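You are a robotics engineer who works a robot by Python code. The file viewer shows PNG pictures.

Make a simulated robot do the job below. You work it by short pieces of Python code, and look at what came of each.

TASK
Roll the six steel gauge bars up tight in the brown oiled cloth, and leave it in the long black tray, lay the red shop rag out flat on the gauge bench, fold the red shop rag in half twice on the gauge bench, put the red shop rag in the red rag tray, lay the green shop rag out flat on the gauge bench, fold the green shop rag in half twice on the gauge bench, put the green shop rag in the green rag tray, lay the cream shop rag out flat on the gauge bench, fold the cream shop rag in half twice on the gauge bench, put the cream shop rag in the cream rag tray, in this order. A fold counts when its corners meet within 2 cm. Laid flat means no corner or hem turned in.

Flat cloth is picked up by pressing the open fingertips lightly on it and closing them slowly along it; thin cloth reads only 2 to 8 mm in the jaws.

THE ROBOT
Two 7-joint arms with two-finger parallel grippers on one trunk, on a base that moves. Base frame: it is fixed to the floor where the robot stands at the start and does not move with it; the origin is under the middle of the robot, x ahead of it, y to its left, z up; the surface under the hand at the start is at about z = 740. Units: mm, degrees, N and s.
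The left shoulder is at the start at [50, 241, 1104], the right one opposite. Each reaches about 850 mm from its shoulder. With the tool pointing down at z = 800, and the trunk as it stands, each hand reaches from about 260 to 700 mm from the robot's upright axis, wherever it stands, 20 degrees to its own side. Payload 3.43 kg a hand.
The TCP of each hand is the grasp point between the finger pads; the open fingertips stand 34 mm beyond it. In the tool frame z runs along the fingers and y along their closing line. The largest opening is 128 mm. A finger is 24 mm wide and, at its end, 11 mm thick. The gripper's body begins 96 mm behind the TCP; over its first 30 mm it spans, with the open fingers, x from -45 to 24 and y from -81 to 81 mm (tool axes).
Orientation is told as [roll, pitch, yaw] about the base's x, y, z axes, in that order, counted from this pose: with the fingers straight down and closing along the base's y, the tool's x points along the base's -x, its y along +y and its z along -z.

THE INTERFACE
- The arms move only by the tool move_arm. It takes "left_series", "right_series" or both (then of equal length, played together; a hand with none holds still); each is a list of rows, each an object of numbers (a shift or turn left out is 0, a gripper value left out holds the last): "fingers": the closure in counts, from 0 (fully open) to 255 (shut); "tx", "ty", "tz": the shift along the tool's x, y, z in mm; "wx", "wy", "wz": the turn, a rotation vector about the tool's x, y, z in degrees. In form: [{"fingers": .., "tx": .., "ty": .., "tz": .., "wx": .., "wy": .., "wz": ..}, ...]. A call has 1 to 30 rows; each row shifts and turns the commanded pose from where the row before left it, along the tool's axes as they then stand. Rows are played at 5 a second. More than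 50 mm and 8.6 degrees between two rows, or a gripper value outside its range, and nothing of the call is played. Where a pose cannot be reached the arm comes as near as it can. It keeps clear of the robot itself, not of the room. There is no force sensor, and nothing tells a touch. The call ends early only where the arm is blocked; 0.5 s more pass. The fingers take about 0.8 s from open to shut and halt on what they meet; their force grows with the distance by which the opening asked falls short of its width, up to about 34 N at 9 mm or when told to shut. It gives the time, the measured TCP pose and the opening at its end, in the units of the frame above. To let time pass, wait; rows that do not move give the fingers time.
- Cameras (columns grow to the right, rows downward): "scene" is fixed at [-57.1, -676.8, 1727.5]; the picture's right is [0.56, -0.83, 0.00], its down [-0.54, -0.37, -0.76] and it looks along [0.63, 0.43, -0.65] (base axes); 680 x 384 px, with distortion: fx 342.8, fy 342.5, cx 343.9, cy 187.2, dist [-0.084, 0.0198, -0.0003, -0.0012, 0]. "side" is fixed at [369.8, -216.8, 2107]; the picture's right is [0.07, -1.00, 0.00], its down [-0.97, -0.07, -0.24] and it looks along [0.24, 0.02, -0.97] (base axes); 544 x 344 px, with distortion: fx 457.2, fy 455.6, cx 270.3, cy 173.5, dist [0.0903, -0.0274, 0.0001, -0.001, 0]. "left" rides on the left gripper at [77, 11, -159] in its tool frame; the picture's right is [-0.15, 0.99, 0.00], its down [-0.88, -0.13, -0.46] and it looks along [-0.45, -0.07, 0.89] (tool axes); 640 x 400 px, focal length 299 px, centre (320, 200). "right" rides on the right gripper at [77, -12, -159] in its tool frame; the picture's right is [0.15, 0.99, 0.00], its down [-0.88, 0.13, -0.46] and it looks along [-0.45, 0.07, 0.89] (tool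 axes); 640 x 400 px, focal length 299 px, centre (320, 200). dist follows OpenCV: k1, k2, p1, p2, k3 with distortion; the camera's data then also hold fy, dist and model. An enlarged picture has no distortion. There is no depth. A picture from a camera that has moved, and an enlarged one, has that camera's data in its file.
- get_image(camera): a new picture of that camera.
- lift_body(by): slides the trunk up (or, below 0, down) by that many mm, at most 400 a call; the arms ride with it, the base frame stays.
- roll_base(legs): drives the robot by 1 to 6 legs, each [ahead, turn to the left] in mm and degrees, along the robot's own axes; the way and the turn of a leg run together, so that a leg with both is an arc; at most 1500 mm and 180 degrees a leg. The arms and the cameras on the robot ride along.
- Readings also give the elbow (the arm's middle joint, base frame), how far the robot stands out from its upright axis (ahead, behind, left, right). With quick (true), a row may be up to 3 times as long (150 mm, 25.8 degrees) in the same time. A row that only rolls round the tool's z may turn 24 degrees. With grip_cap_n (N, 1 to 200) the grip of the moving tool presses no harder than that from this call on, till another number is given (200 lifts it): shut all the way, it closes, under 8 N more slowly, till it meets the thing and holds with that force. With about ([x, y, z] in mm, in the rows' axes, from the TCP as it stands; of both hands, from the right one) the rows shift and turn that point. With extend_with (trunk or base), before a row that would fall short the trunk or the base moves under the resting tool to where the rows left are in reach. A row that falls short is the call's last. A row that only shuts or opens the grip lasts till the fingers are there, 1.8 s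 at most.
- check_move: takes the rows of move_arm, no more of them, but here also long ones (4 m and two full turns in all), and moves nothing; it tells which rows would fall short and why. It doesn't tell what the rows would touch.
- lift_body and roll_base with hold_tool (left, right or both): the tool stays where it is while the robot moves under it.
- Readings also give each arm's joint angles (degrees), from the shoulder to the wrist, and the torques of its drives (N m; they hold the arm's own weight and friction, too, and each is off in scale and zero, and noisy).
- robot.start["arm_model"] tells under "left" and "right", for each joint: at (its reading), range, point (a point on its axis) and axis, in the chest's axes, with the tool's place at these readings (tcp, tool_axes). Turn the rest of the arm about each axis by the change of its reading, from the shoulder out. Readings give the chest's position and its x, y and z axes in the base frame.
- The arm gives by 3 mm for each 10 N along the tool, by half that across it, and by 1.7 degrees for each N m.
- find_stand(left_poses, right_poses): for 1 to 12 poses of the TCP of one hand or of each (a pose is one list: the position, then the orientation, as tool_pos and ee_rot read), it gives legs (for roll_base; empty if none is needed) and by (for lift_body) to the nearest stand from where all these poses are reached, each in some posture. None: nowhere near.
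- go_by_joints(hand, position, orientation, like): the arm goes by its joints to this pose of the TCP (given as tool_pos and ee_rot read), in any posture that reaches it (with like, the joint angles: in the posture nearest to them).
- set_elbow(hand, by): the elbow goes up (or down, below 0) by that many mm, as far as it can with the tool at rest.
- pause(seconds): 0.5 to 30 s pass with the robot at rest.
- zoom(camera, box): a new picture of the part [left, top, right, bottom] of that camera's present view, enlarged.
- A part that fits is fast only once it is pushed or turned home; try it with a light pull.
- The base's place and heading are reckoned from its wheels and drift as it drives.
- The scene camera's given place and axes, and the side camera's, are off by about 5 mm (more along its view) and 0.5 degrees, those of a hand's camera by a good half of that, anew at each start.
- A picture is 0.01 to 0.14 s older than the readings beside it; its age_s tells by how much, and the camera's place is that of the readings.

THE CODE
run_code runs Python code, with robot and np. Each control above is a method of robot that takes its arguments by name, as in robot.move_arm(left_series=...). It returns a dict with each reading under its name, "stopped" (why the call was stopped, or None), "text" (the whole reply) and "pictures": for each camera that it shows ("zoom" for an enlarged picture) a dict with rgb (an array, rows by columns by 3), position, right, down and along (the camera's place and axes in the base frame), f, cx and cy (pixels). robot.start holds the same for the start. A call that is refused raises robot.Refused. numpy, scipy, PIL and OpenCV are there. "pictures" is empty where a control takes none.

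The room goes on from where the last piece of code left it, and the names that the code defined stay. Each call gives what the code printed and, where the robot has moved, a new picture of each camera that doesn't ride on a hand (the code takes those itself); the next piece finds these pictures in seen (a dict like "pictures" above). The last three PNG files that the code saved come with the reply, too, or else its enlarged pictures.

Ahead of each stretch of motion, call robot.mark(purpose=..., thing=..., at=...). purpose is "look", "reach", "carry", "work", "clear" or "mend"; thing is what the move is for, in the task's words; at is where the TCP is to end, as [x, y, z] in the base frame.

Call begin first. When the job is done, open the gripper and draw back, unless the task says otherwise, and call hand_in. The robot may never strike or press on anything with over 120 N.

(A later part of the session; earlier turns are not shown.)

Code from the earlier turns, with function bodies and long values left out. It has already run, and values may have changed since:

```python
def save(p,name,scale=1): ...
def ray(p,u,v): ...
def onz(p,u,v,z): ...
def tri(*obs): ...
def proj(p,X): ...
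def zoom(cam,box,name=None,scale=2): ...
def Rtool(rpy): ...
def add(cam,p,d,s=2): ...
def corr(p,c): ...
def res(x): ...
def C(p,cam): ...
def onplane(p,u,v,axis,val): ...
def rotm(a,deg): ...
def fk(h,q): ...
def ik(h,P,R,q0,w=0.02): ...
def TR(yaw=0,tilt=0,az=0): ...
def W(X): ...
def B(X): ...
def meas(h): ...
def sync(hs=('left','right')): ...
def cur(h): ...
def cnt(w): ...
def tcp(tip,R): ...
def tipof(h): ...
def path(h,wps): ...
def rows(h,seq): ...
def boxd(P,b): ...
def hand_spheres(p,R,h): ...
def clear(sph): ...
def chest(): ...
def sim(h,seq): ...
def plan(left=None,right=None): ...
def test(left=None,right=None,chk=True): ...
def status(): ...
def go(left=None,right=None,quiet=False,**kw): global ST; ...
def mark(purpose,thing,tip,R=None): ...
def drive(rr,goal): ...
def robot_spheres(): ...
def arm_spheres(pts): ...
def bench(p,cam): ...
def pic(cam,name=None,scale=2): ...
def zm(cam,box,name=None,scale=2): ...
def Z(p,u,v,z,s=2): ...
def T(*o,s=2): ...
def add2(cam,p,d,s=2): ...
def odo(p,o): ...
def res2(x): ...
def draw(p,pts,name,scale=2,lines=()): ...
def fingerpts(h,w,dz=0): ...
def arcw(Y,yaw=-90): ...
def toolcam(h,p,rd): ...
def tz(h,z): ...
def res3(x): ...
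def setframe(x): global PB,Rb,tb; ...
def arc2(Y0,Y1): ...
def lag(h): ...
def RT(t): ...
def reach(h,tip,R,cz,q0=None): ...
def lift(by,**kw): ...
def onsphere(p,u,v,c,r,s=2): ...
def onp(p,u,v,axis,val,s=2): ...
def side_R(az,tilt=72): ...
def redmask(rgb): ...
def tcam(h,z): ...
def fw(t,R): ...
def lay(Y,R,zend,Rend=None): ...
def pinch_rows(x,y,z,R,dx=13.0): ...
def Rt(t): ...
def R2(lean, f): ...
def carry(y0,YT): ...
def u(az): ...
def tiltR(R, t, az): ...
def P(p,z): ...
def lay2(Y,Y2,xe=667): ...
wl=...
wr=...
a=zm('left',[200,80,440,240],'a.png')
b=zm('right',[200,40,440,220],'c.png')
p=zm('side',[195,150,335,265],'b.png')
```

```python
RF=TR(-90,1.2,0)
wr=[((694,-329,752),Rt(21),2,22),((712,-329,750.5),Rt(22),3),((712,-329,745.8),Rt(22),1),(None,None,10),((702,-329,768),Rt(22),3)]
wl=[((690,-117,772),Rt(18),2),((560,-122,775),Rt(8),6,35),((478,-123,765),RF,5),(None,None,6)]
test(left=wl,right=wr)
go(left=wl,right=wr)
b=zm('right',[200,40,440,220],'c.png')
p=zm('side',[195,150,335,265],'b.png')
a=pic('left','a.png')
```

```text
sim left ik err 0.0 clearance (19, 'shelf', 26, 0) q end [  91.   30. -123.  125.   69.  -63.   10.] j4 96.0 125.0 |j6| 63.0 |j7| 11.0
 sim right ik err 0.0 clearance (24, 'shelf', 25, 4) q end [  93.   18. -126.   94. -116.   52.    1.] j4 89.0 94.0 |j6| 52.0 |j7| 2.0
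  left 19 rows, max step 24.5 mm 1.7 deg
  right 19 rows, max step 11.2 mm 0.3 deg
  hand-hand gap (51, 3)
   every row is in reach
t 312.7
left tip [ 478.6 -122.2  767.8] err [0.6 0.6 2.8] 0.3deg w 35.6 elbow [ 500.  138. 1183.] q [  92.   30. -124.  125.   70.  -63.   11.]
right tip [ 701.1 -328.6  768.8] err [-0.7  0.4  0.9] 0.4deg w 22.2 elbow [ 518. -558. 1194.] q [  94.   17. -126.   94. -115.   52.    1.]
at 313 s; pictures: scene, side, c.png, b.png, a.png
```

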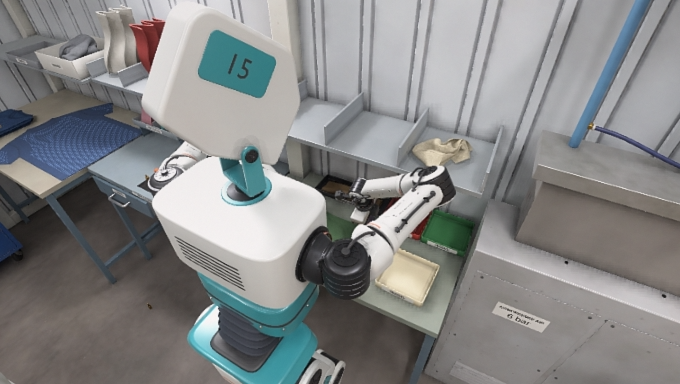

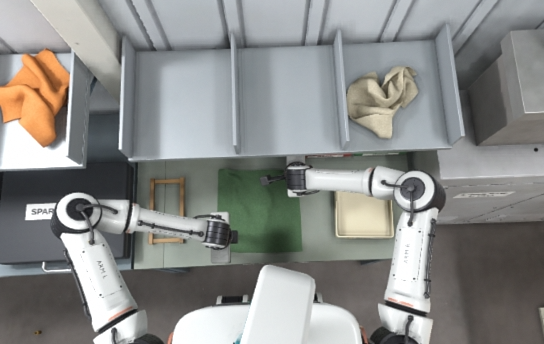

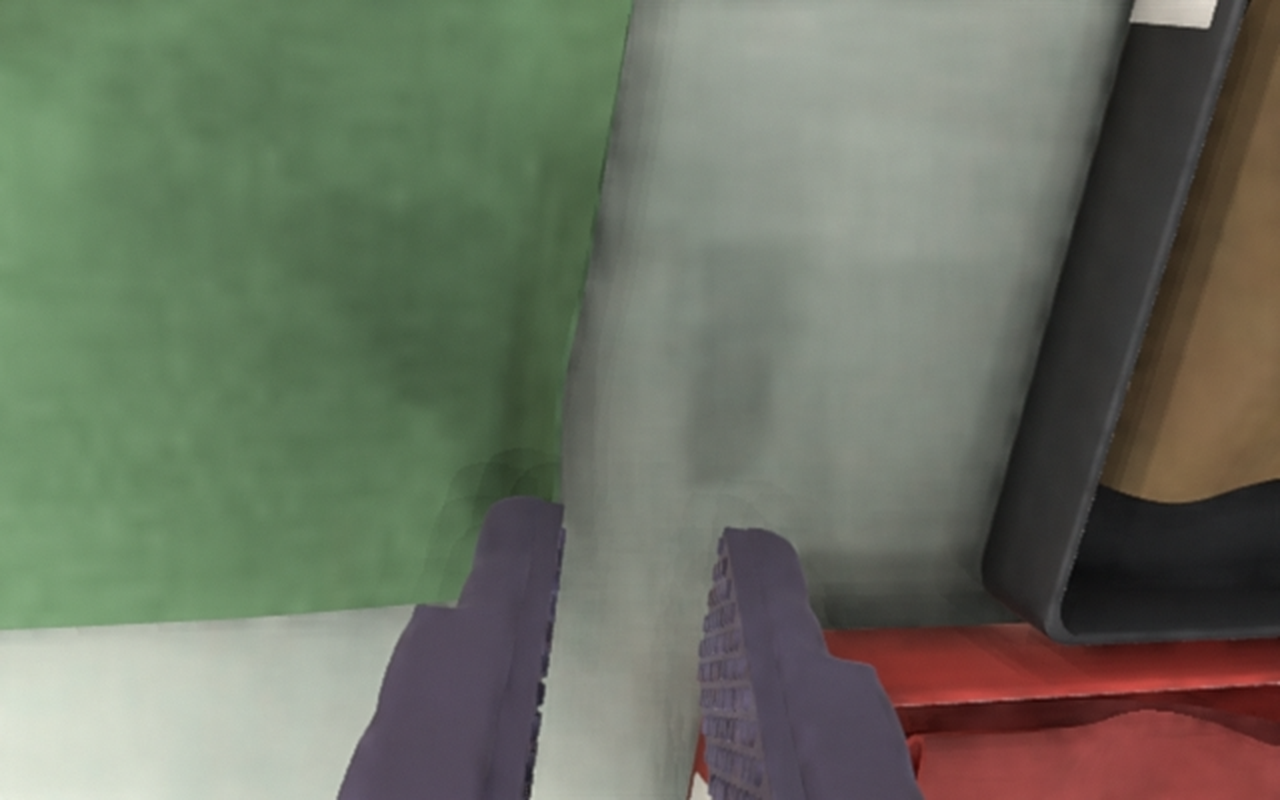

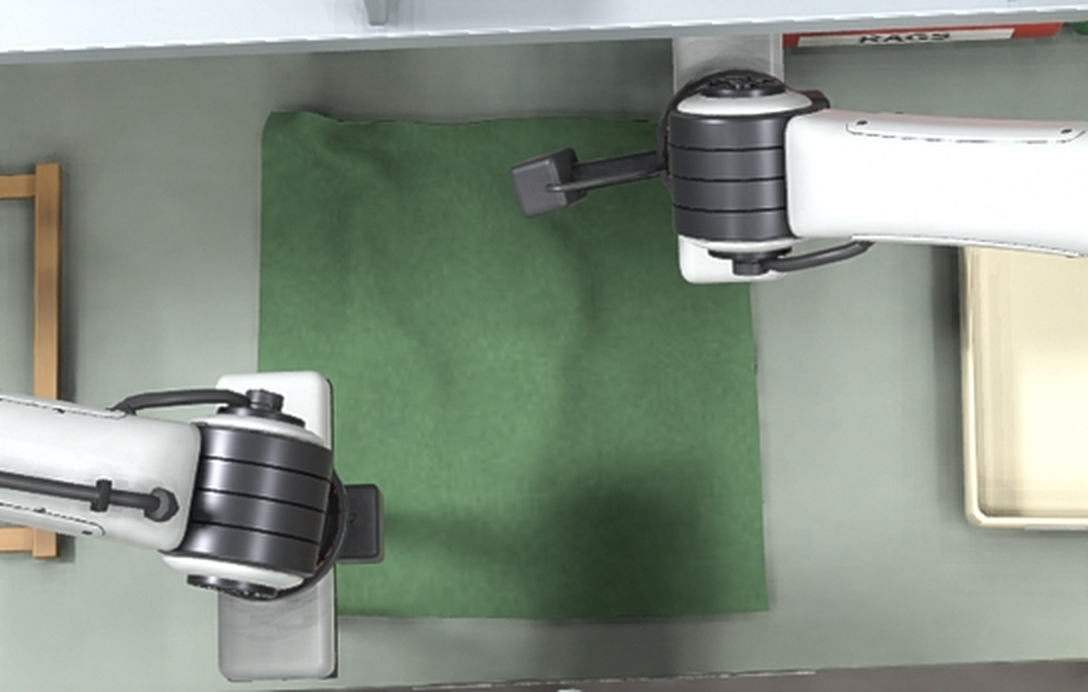

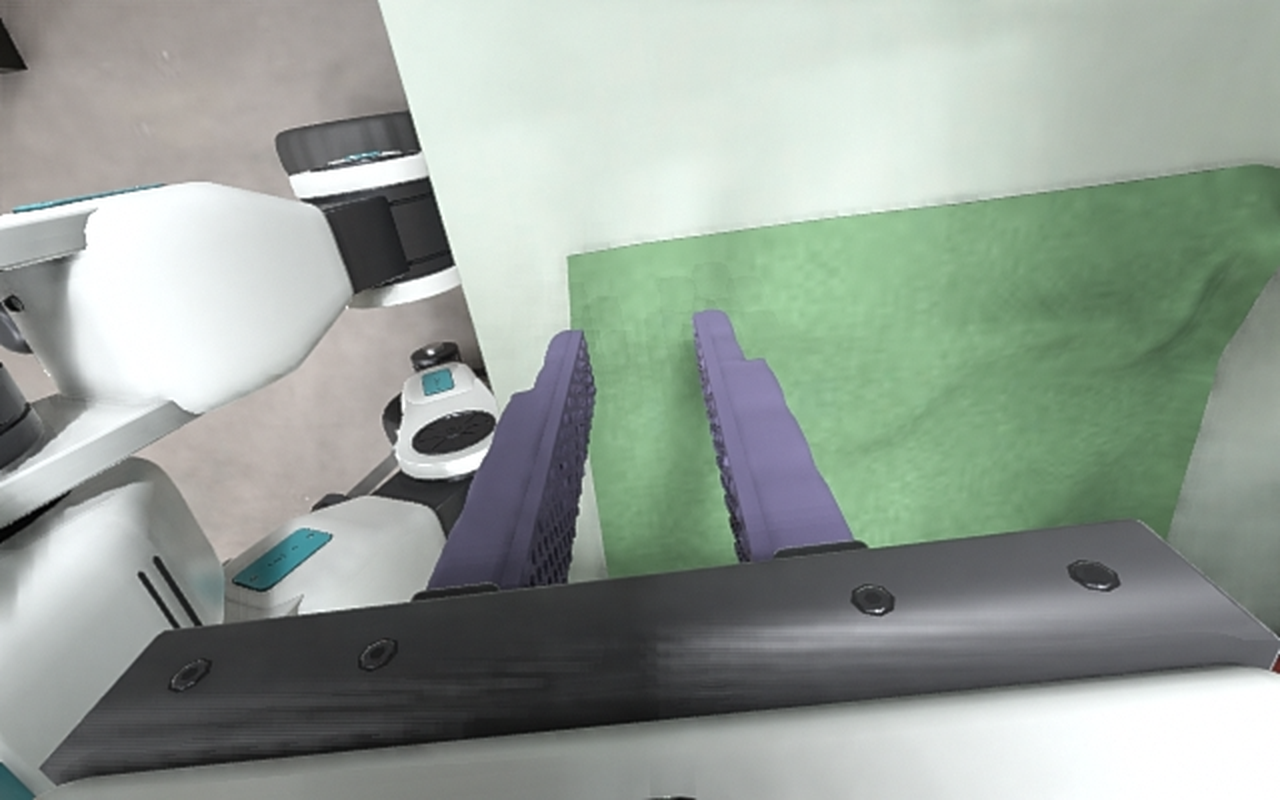

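```python
mark('reach','green shop rag',(458,-322,740))
wr=[((680,-328,772),Rt(19),2),((560,-324,772),Rt(8),6,35),((460,-322,762),RF,6)]
go(right=wr)
b=pic('right','c.png')
p=zm('side',[195,150,335,265],'b.png')
pz=zm('side',[265,155,315,190],'a.png')
```

```text
t 316.0
left tip [ 478.5 -122.3  767.6] err [0.5 0.5 2.6] 0.3deg w 35.6 elbow [ 500.  138. 1183.] q [  92.   30. -124.  125.   70.  -63.   11.]
right tip [ 459.5 -320.1  762.7] err [-0.6  1.8  0.7] 0.3deg w 35.4 elbow [ 514. -570. 1191.] q [  93.   19. -126.  124. -110.   60.   19.]
at 316 s; pictures: scene, side, c.png, b.png, a.png
```

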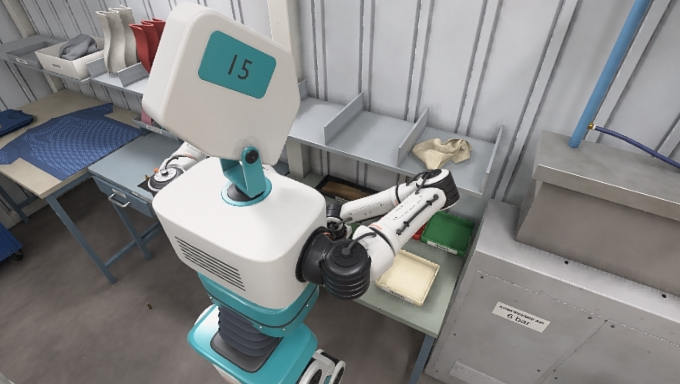

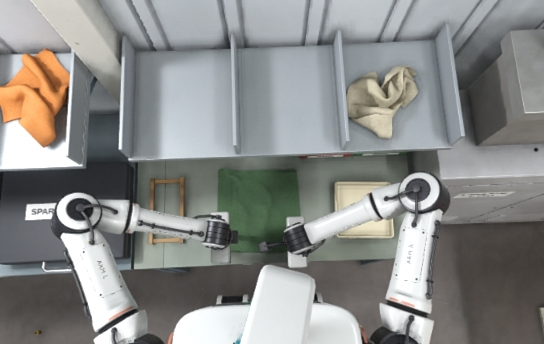

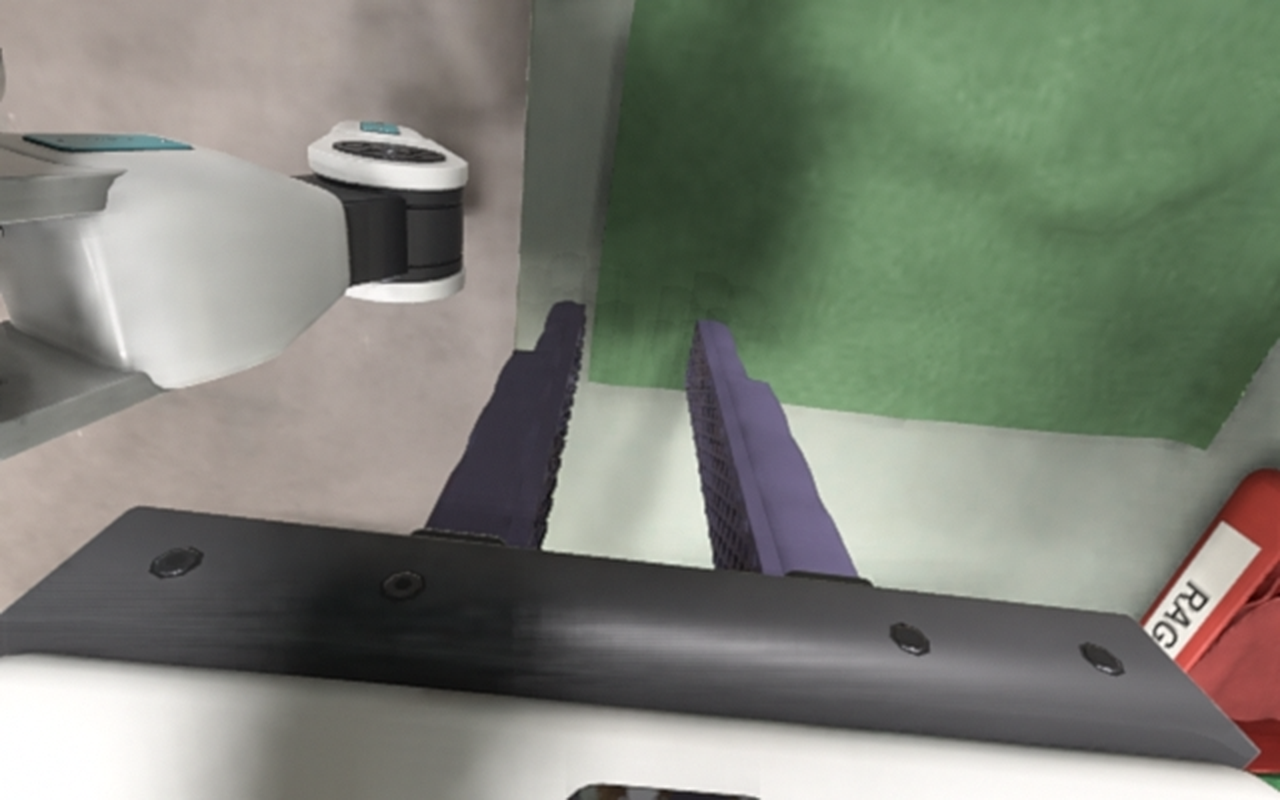

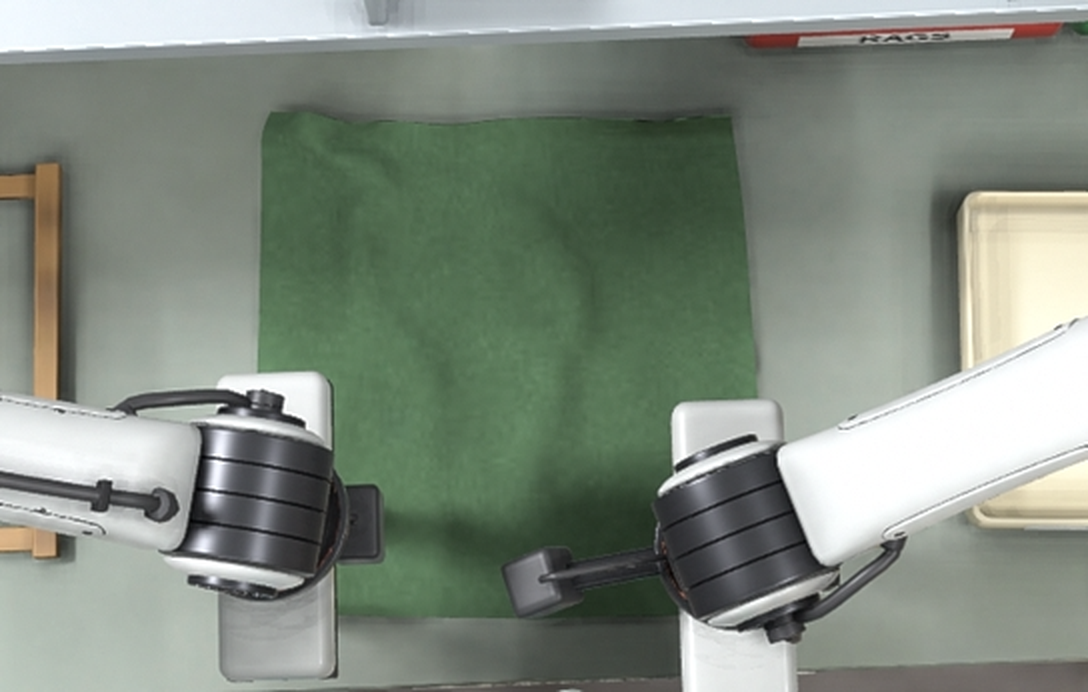

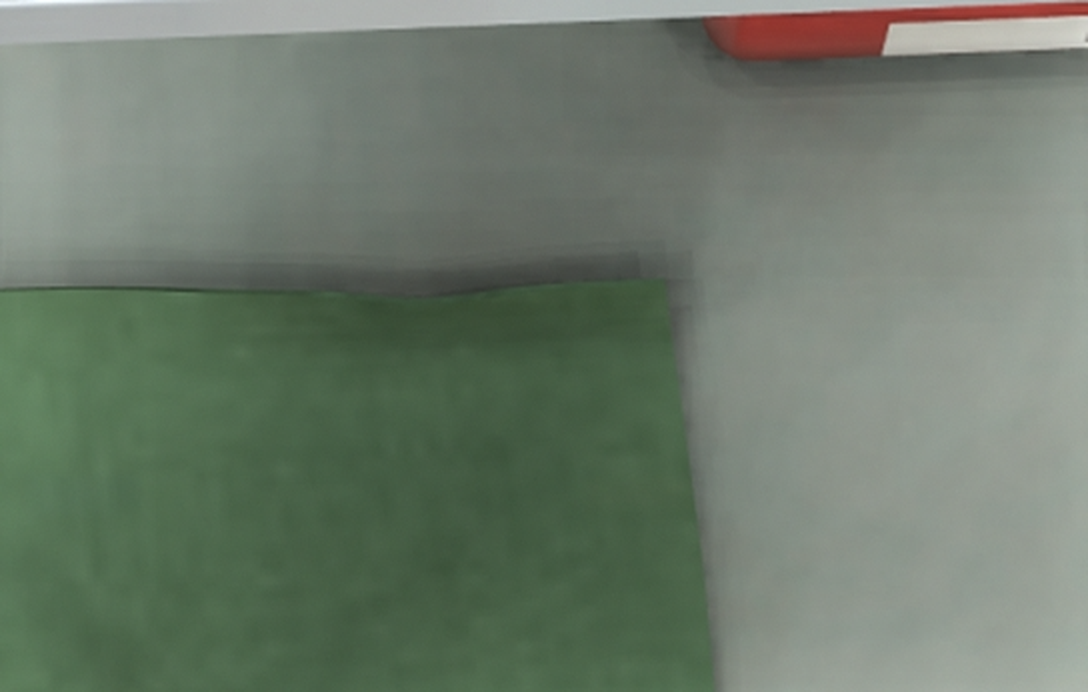

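```python
print('FR',T((b,1206,449),(pz,668,279)),'FL',Z(p,272,112,744),'side FL',Z(p,262,150,742))
print('NR',Z(b,587,381,741.5),'hemR',[Z(b,*uv,741.5) for uv in [(595,310),(603,230)]])
print('NL',Z(a,568,256,741.5),'hemL',[Z(a,*uv,741.5) for uv in [(571,325),(592,460),(606,575)]])
print('far edge',[Z(p,*uv,743) for uv in [(320,115),(360,122),(450,124),(530,118),(660,121)]])
```

```text
FR (array([ 696.6, -341.2,  749.7]), array([0.7, 0.7])) FL [ 708.4 -104.   744. ] side FL [688.8 -98.4 742. ]
NR [ 441.9 -347.   741.5] hemR [array([ 441.9, -317.7,  741.5]), array([ 441.5, -288.5,  741.5])]
NL [455.3 -92.3 741.5] hemL [array([ 451.1, -118.1,  741.5]), array([ 447.8, -178.6,  741.5]), array([ 442.4, -242.4,  741.5])]
far edge [array([ 706.1, -128.8,  743. ]), array([ 701.5, -149.5,  743. ]), array([ 698.7, -196.1,  743. ]), array([ 700.4, -237.6,  743. ]), array([ 696.2, -304.9,  743. ])]
at 316 s; pictures: none, as the robot has not moved
```

```python
def hem_pinch(x,y,z,yaw=-90):
    R0=TR(yaw,0.9,yaw+90); R1=TR(yaw,2.5,yaw+90); n=u(yaw+90); p0=np.array([x,y,0]); p1=p0+16*n
    return [(P(p0,750),R0,3,35),(P(p0,z),R0,3),(None,None,1,31),(P(p1,z),R1,7,[26,21,16,11,6,0,0]),(None,None,2)]
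wl=hem_pinch(463.8,-120,737.3,-94); wr=hem_pinch(456.2,-324,738,-90)
test(left=wl,right=wr,chk=False)
mark('reach','green shop rag',(463.8,-120,740))
go(left=wl,right=wr)
mark('work','green shop rag',(672,-124,750))
go(left=[((483,-121,750),TR(-94,3,0),2),((492,-121,770),TR(-93,5,0),2)],right=[((474,-321.5,750),Rt(3),2),((483,-321.5,770),Rt(5),2)])
a=zm('left',[200,70,440,250],'a.png')
b=zm('right',[200,70,440,250],'b.png')
p=zm('side',[195,150,335,265],'c.png')
```

```text
sim left ik err 0.0 clearance (57, 'lshelf', 19, 9) q end [  88.   29. -127.  123.   63.  -61.    9.] j4 123.0 126.0 |j6| 62.0 |j7| 10.0
 sim right ik err 0.0 clearance (69, 'shelf', 19, 5) q end [  90.   19. -128.  120. -114.   59.   18.] j4 120.0 124.0 |j6| 60.0 |j7| 19.0
  left 16 rows, max step 8.5 mm 1.3 deg
  right 16 rows, max step 4.9 mm 0.2 deg
  hand-hand gap (49, 0)
t 320.0
left tip [ 476.4 -121.1  741.1] err [-3.1 -0.   3.8] 0.5deg w 2.6 elbow [ 501.  134. 1166.] q [  88.   29. -126.  123.   64.  -61.    8.]
right tip [ 469.2 -321.7  742.9] err [-2.8  2.3  4.9] 0.6deg w 2.6 elbow [ 515. -571. 1173.] q [  90.   19. -127.  120. -113.   59.   18.]
t 321.4
left tip [ 492.  -122.1  772.3] err [ 0.  -1.2  2.3] 0.3deg w 2.6 elbow [ 500.  139. 1185.] q [  93.   30. -125.  126.   66.  -63.   10.]
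right tip [ 481.6 -318.3  771.3] err [-1.1  3.1  1.3] 0.6deg w 2.6 elbow [ 513. -571. 1199.] q [  95.   19. -125.  123. -111.   61.   19.]
at 321 s; pictures: scene, side, a.png, b.png, c.png
```

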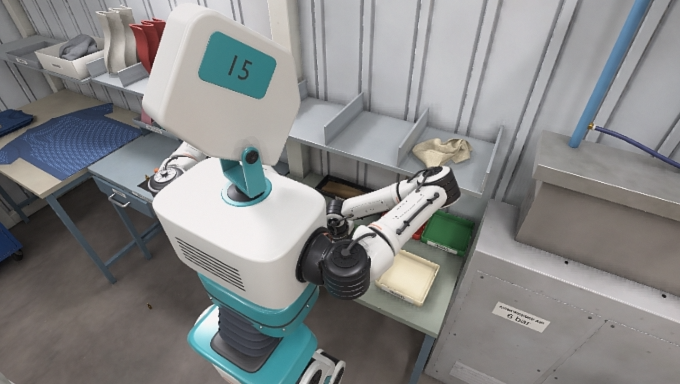

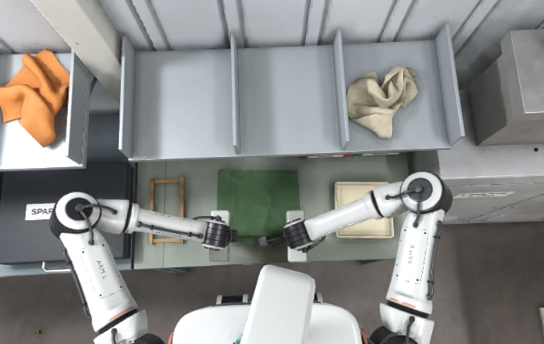

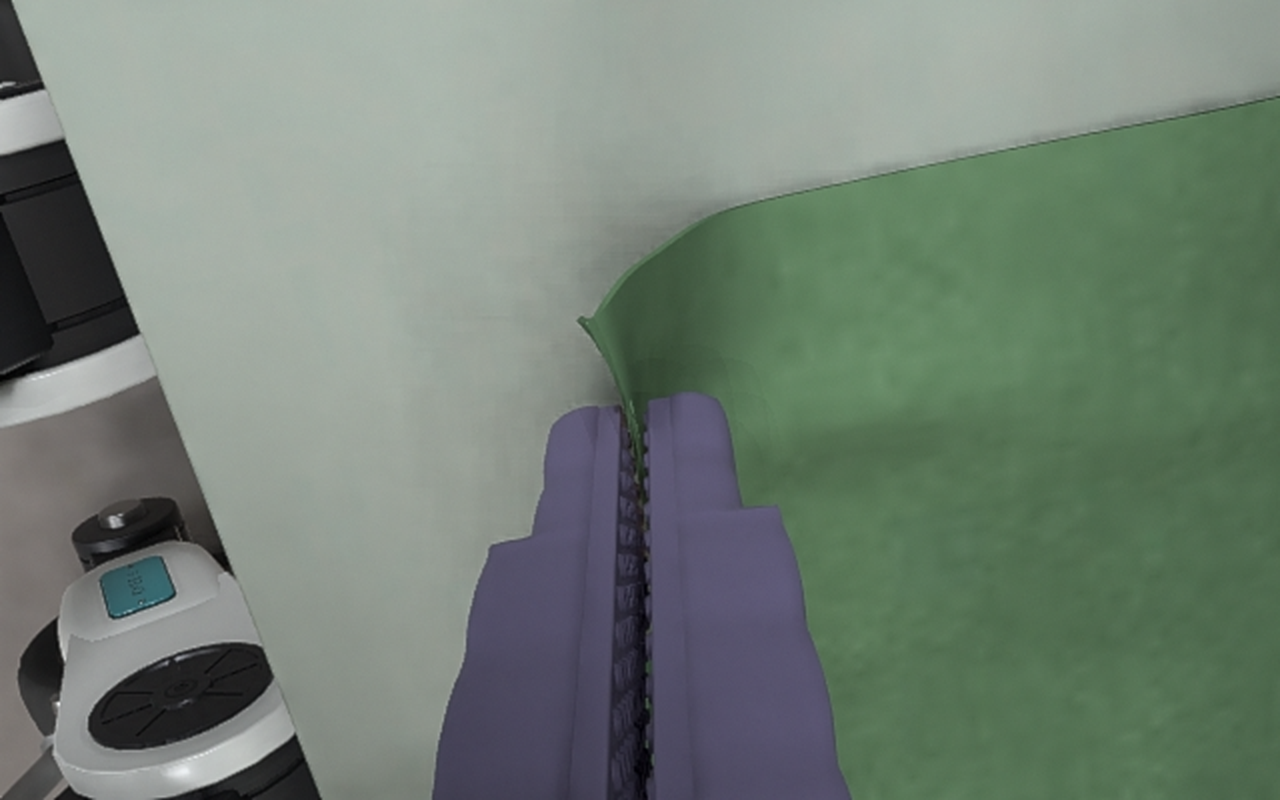

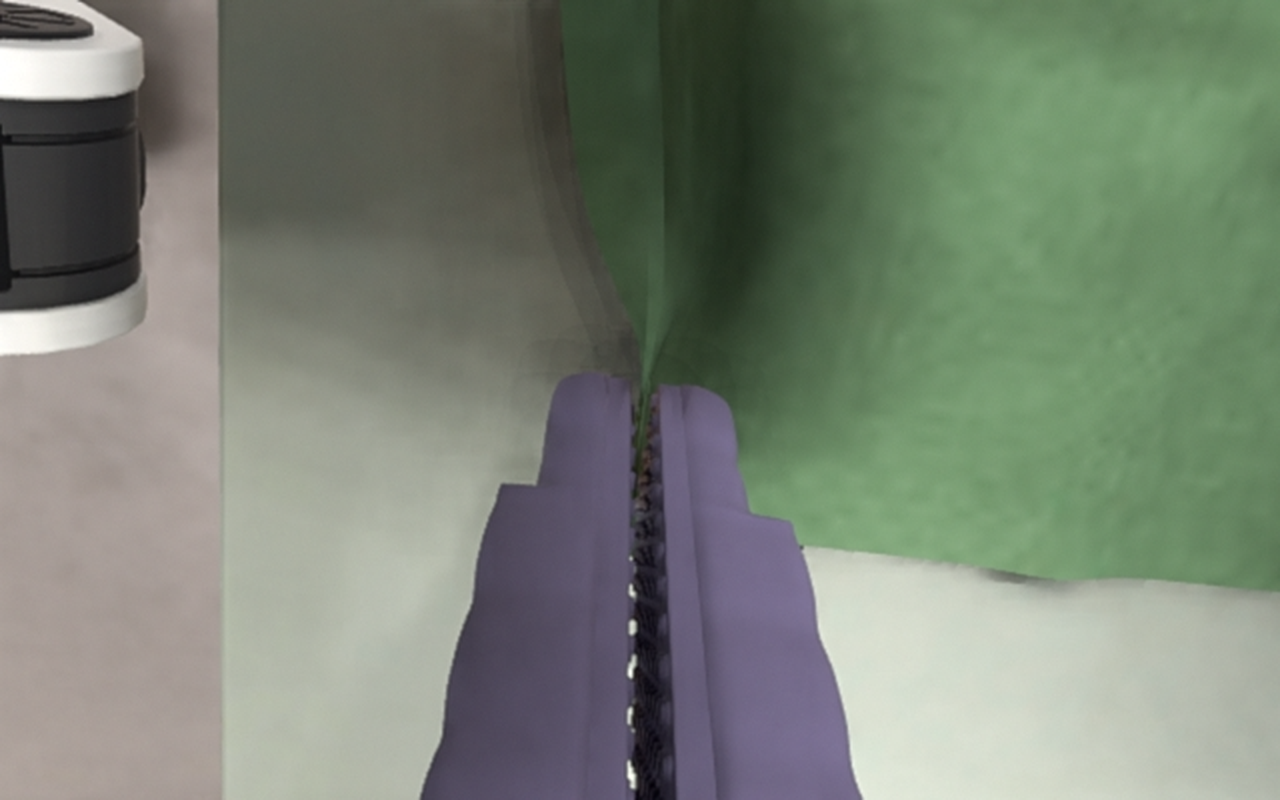

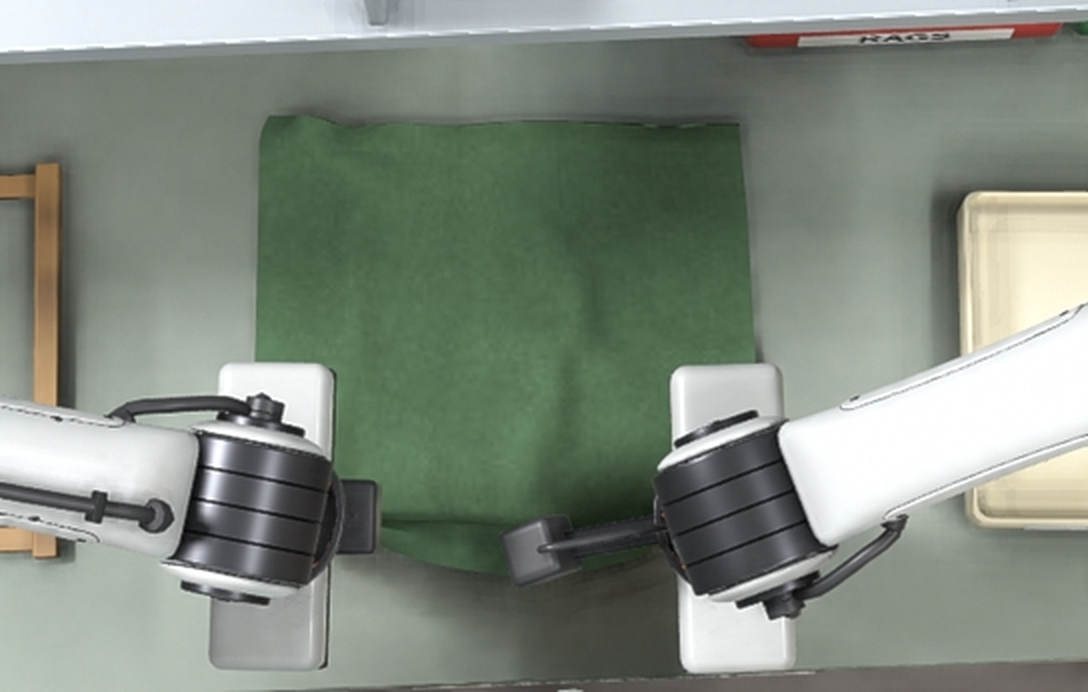

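```python
import inspect
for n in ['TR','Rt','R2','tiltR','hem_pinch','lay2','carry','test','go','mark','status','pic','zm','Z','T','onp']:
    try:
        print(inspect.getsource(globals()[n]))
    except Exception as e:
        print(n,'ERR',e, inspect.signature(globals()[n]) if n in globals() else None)
status()
p=zm('side',[195,150,335,265],'a')
```

```text
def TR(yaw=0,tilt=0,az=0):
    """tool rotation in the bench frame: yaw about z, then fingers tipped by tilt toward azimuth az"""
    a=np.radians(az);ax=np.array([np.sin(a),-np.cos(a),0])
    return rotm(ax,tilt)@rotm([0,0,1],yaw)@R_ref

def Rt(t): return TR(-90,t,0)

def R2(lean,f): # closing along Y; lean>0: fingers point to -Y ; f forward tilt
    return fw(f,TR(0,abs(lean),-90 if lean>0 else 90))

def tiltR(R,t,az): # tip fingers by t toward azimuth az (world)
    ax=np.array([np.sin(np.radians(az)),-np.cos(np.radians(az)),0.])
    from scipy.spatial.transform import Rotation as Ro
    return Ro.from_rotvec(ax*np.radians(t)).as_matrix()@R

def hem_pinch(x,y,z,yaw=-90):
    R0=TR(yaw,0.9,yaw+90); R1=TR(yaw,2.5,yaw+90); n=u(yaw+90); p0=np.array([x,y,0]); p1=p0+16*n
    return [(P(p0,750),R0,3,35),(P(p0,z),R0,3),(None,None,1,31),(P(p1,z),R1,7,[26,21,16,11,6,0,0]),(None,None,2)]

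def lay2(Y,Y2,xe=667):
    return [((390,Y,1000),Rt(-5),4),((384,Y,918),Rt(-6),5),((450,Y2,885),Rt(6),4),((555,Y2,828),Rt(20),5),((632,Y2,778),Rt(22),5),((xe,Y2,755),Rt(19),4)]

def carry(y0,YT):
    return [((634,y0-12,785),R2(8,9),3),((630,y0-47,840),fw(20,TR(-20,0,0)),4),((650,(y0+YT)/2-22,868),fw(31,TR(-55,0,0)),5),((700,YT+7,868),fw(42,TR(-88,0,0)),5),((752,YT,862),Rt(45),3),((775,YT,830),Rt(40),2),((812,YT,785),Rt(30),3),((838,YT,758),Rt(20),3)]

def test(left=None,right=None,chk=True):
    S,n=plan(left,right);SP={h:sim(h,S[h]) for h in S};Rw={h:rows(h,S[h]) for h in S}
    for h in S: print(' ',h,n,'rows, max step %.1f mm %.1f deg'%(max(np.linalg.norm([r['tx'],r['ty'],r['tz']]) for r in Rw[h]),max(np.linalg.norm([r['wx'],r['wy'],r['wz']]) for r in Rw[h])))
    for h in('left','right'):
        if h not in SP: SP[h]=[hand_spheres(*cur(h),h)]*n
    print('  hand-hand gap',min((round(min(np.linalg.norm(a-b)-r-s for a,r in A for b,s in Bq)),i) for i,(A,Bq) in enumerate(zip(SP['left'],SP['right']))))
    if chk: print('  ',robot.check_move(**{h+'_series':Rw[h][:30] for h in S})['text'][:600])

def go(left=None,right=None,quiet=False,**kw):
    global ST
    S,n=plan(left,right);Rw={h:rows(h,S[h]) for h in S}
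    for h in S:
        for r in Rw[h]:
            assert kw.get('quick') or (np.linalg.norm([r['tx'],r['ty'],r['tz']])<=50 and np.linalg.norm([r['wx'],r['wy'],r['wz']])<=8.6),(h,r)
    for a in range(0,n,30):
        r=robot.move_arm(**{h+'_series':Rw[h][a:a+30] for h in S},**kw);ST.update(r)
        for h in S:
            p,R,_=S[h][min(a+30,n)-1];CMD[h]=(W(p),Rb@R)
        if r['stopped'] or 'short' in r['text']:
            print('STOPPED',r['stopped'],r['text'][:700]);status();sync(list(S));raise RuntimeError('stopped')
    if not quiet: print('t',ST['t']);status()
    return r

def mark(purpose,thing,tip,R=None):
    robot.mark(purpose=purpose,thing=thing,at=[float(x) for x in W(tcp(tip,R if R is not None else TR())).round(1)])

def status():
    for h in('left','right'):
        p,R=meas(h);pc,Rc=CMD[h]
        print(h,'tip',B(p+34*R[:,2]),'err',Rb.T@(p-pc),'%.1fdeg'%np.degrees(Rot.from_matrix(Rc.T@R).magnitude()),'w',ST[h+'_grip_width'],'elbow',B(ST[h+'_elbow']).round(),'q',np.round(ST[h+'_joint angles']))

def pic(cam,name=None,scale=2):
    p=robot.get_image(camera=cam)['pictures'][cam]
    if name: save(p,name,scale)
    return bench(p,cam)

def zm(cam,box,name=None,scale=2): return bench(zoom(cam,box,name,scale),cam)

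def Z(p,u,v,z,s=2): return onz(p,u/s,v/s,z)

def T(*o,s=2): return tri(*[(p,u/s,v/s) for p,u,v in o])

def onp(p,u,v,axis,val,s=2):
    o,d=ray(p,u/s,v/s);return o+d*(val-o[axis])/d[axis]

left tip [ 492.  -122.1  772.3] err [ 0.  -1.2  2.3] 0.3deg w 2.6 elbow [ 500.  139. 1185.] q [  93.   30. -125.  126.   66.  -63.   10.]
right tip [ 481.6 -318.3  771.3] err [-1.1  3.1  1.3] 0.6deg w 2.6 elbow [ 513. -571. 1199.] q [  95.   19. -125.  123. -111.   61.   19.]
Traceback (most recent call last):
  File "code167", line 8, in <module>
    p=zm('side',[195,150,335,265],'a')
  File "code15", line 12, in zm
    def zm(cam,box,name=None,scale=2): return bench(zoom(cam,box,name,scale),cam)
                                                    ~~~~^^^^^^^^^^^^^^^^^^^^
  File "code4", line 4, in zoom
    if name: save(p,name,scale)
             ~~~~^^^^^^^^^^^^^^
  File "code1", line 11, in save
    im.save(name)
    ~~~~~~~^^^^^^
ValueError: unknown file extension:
at 321 s; pictures: 553_zoom.png
```

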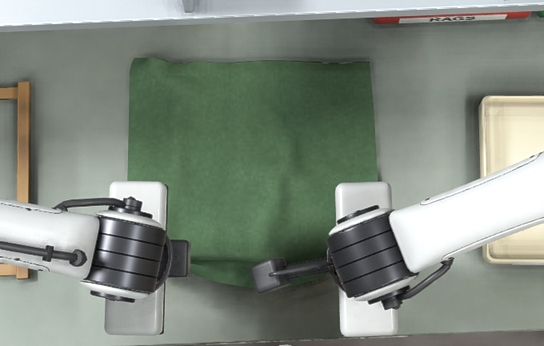

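```python
p=zm('side',[195,150,335,265],'a.png')
print(Z(p,270,116,742),Z(p,739,124,742))
```

```text
[ 706.8 -102.7  742. ] [ 693.3 -345.7  742. ]
at 321 s; pictures: a.png
```

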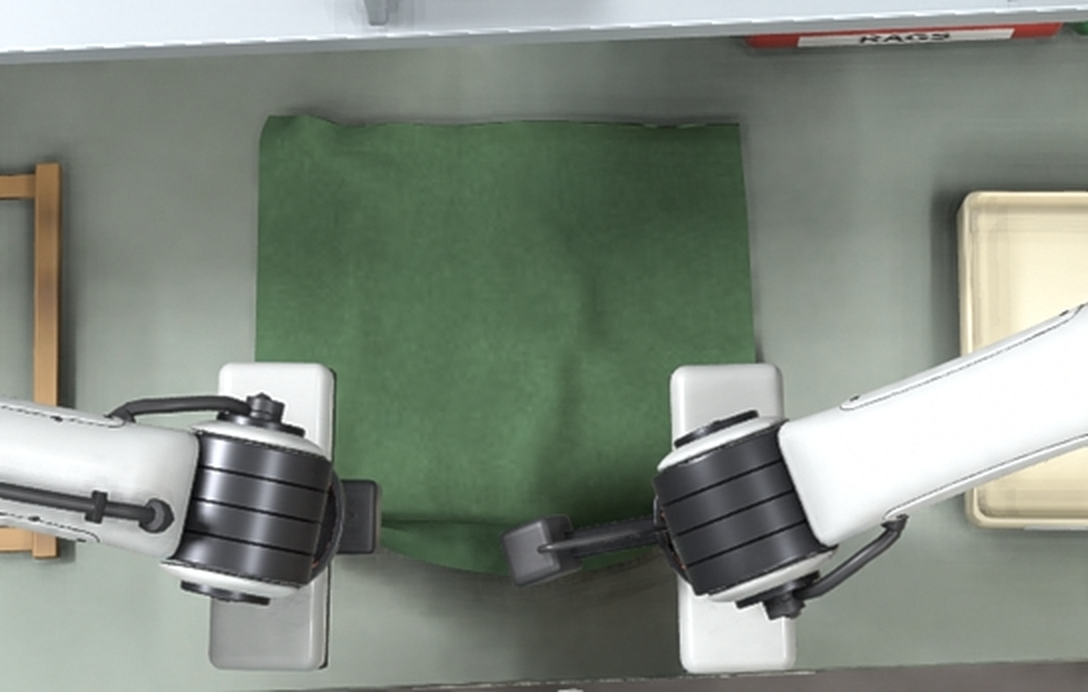

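```python
def fold1(Xf,x0,Y0,Y1,yaw,te=15):
    f=lambda a:Y0+(Y1-Y0)*a
    return [((x0+28,f(.3),806),TR(yaw,7,0),3),((Xf-135,f(.6),826),TR(yaw,11,0),4),((Xf-100,f(.8),799),TR(yaw,13,0),3),((Xf-72,f(1),772),TR(yaw,te,0),3),((Xf-49,f(1),756),TR(yaw,te,0),3),((Xf-38,f(1),751),TR(yaw,te,0),2)]
L=fold1(703,492,-122,-128,-93);Rr=fold1(694,483,-320,-323.5,-91)
test(L,Rr)
```

```text
sim left ik err 0.0 clearance (33, 'shelf', 26, 17) q end [  91.   24. -123.   98.   68.  -55.   -8.] j4 98.0 127.0 |j6| 65.0 |j7| 10.0
 sim right ik err 0.0 clearance (34, 'shelf', 25, 17) q end [  93.   17. -126.   96. -110.   54.    0.] j4 96.0 124.0 |j6| 63.0 |j7| 19.0
  left 18 rows, max step 17.4 mm 1.0 deg
  right 18 rows, max step 17.3 mm 1.0 deg
  hand-hand gap (44, 9)
   every row is in reach
at 321 s; pictures: scene, side
```

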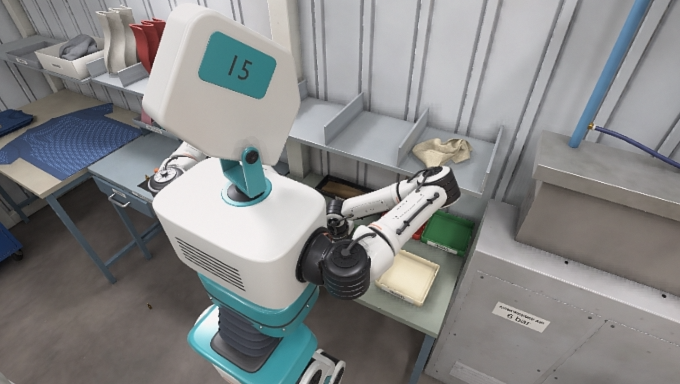

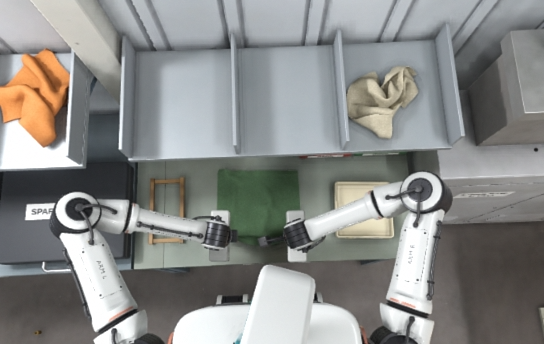

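```python
mark('work','green shop rag',(654,-128,756),TR(-93,15,0))
go(L[:-1],Rr[:-1])
p=zm('side',[195,150,335,265],'a.png');pl=pic('left','b.png');pr=pic('right','c.png')
```

```text
t 325.1
left tip [ 653.1 -127.9  757.5] err [-1.  -0.1  1.5] 0.4deg w 2.6 elbow [ 509.  116. 1177.] q [  92.   25. -123.  101.   67.  -56.   -5.]
right tip [ 643.5 -323.9  757.9] err [-1.5 -0.4  1.9] 0.4deg w 2.6 elbow [ 517. -565. 1186.] q [  93.   18. -125.   99. -111.   55.    2.]
at 325 s; pictures: scene, side, a.png, b.png, c.png
```

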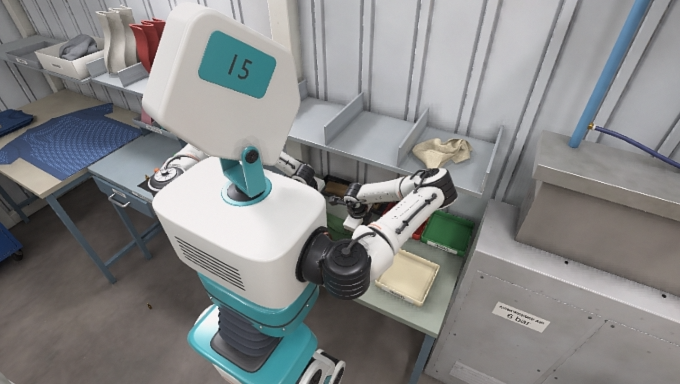

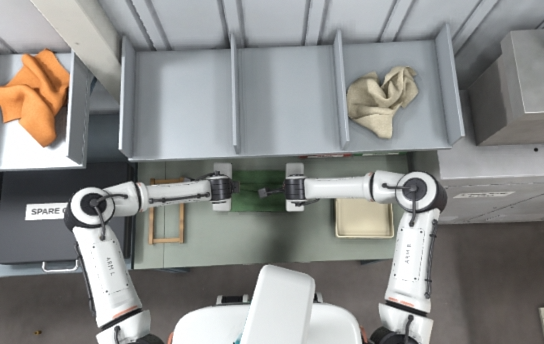

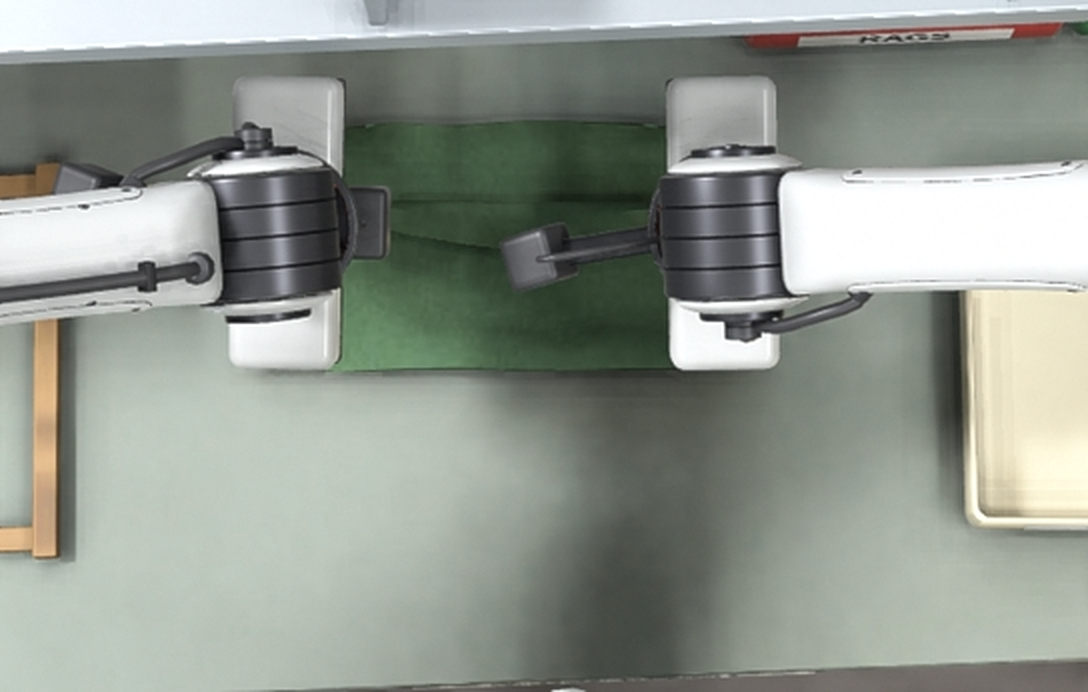

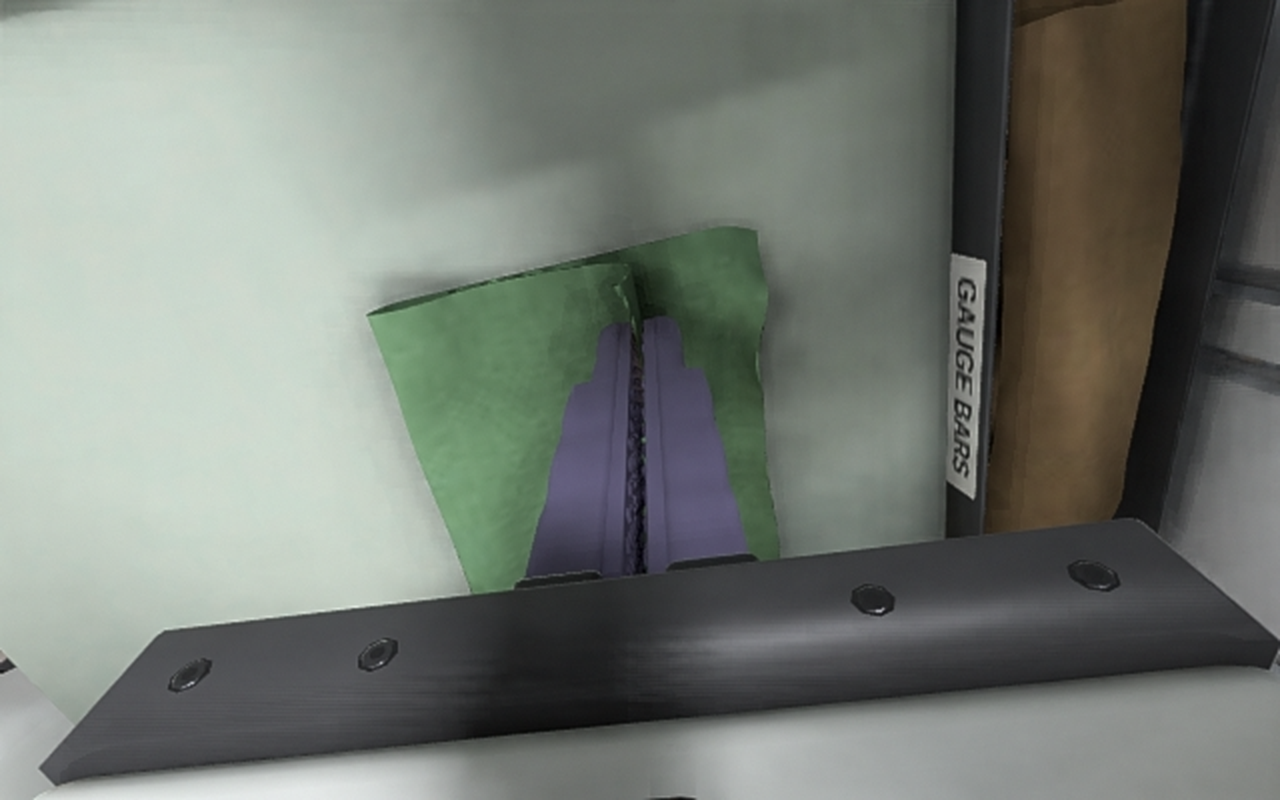

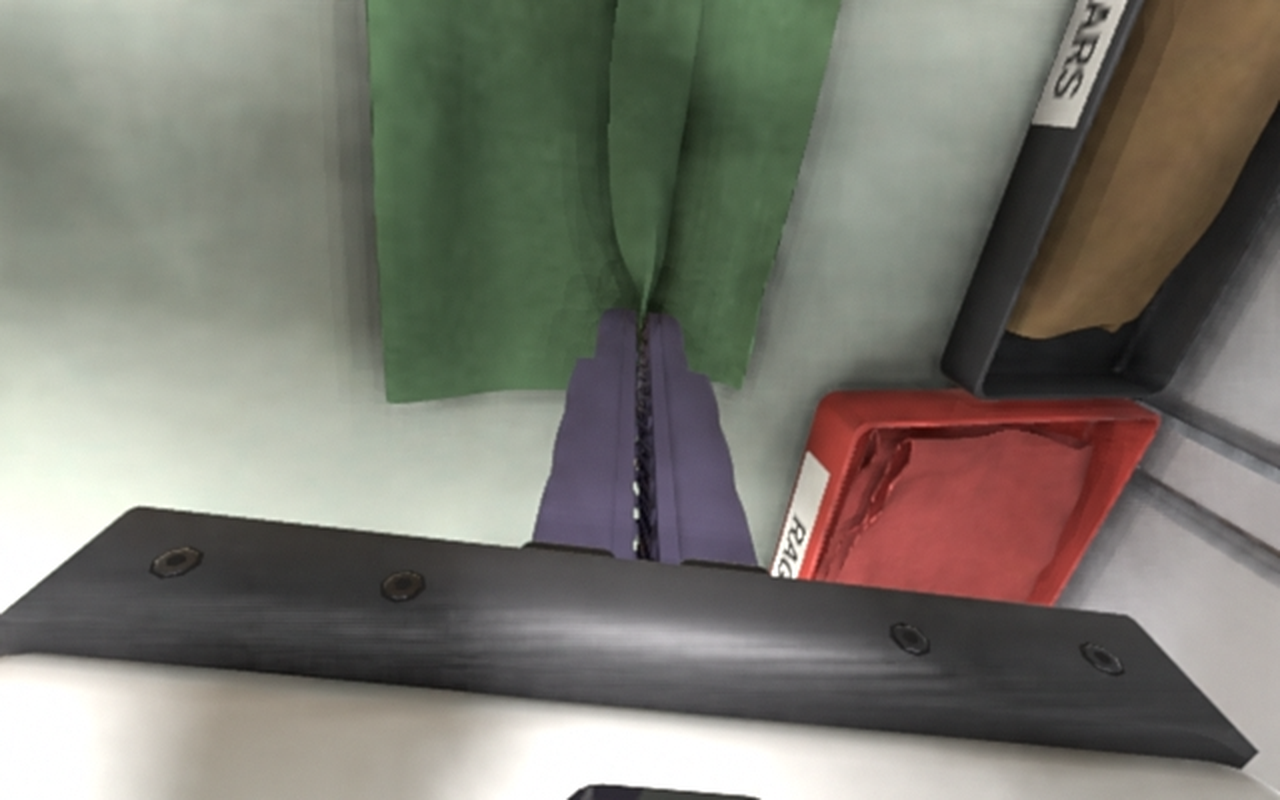

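```python
print('left cam: fold end',Z(pl,368,316,746),'FL',Z(pl,757,230,742),'top edge near pinch',Z(pl,600,264,754))
print('right cam: fold end',Z(pr,387,401,746),'FR',Z(pr,741,388,742),'fold mid',Z(pr,370,50,746))
print('side: fold',Z(p,350,372,746),Z(p,510,369,746),Z(p,660,370,746),'far',Z(p,360,125,742),Z(p,510,121,742),Z(p,660,126,742),'crease',Z(p,510,201,756),'hem',Z(p,500,258,756))
a=zm('left',[240,80,420,200],'a.png');b=zm('right',[220,0,420,200],'b.png')
```

```text
left cam: fold end [572. -94. 746.] FL [ 707.1 -101.6  742. ] top edge near pinch [646.9 -95.7 754. ]
right cam: fold end [ 561.4 -350.1  746. ] FR [ 694.4 -348.5  742. ] fold mid [ 564.2 -246.   746. ]
side: fold [ 570.4 -142.4  746. ] [ 568.9 -223.3  746. ] [ 565.5 -299.   746. ] far [ 700.2 -149.4  742. ] [ 699.4 -227.2  742. ] [ 693.8 -304.8  742. ] crease [ 653.7 -226.2  756. ] hem [ 624.2 -220.2  756. ]
at 325 s; pictures: a.png, b.png
```

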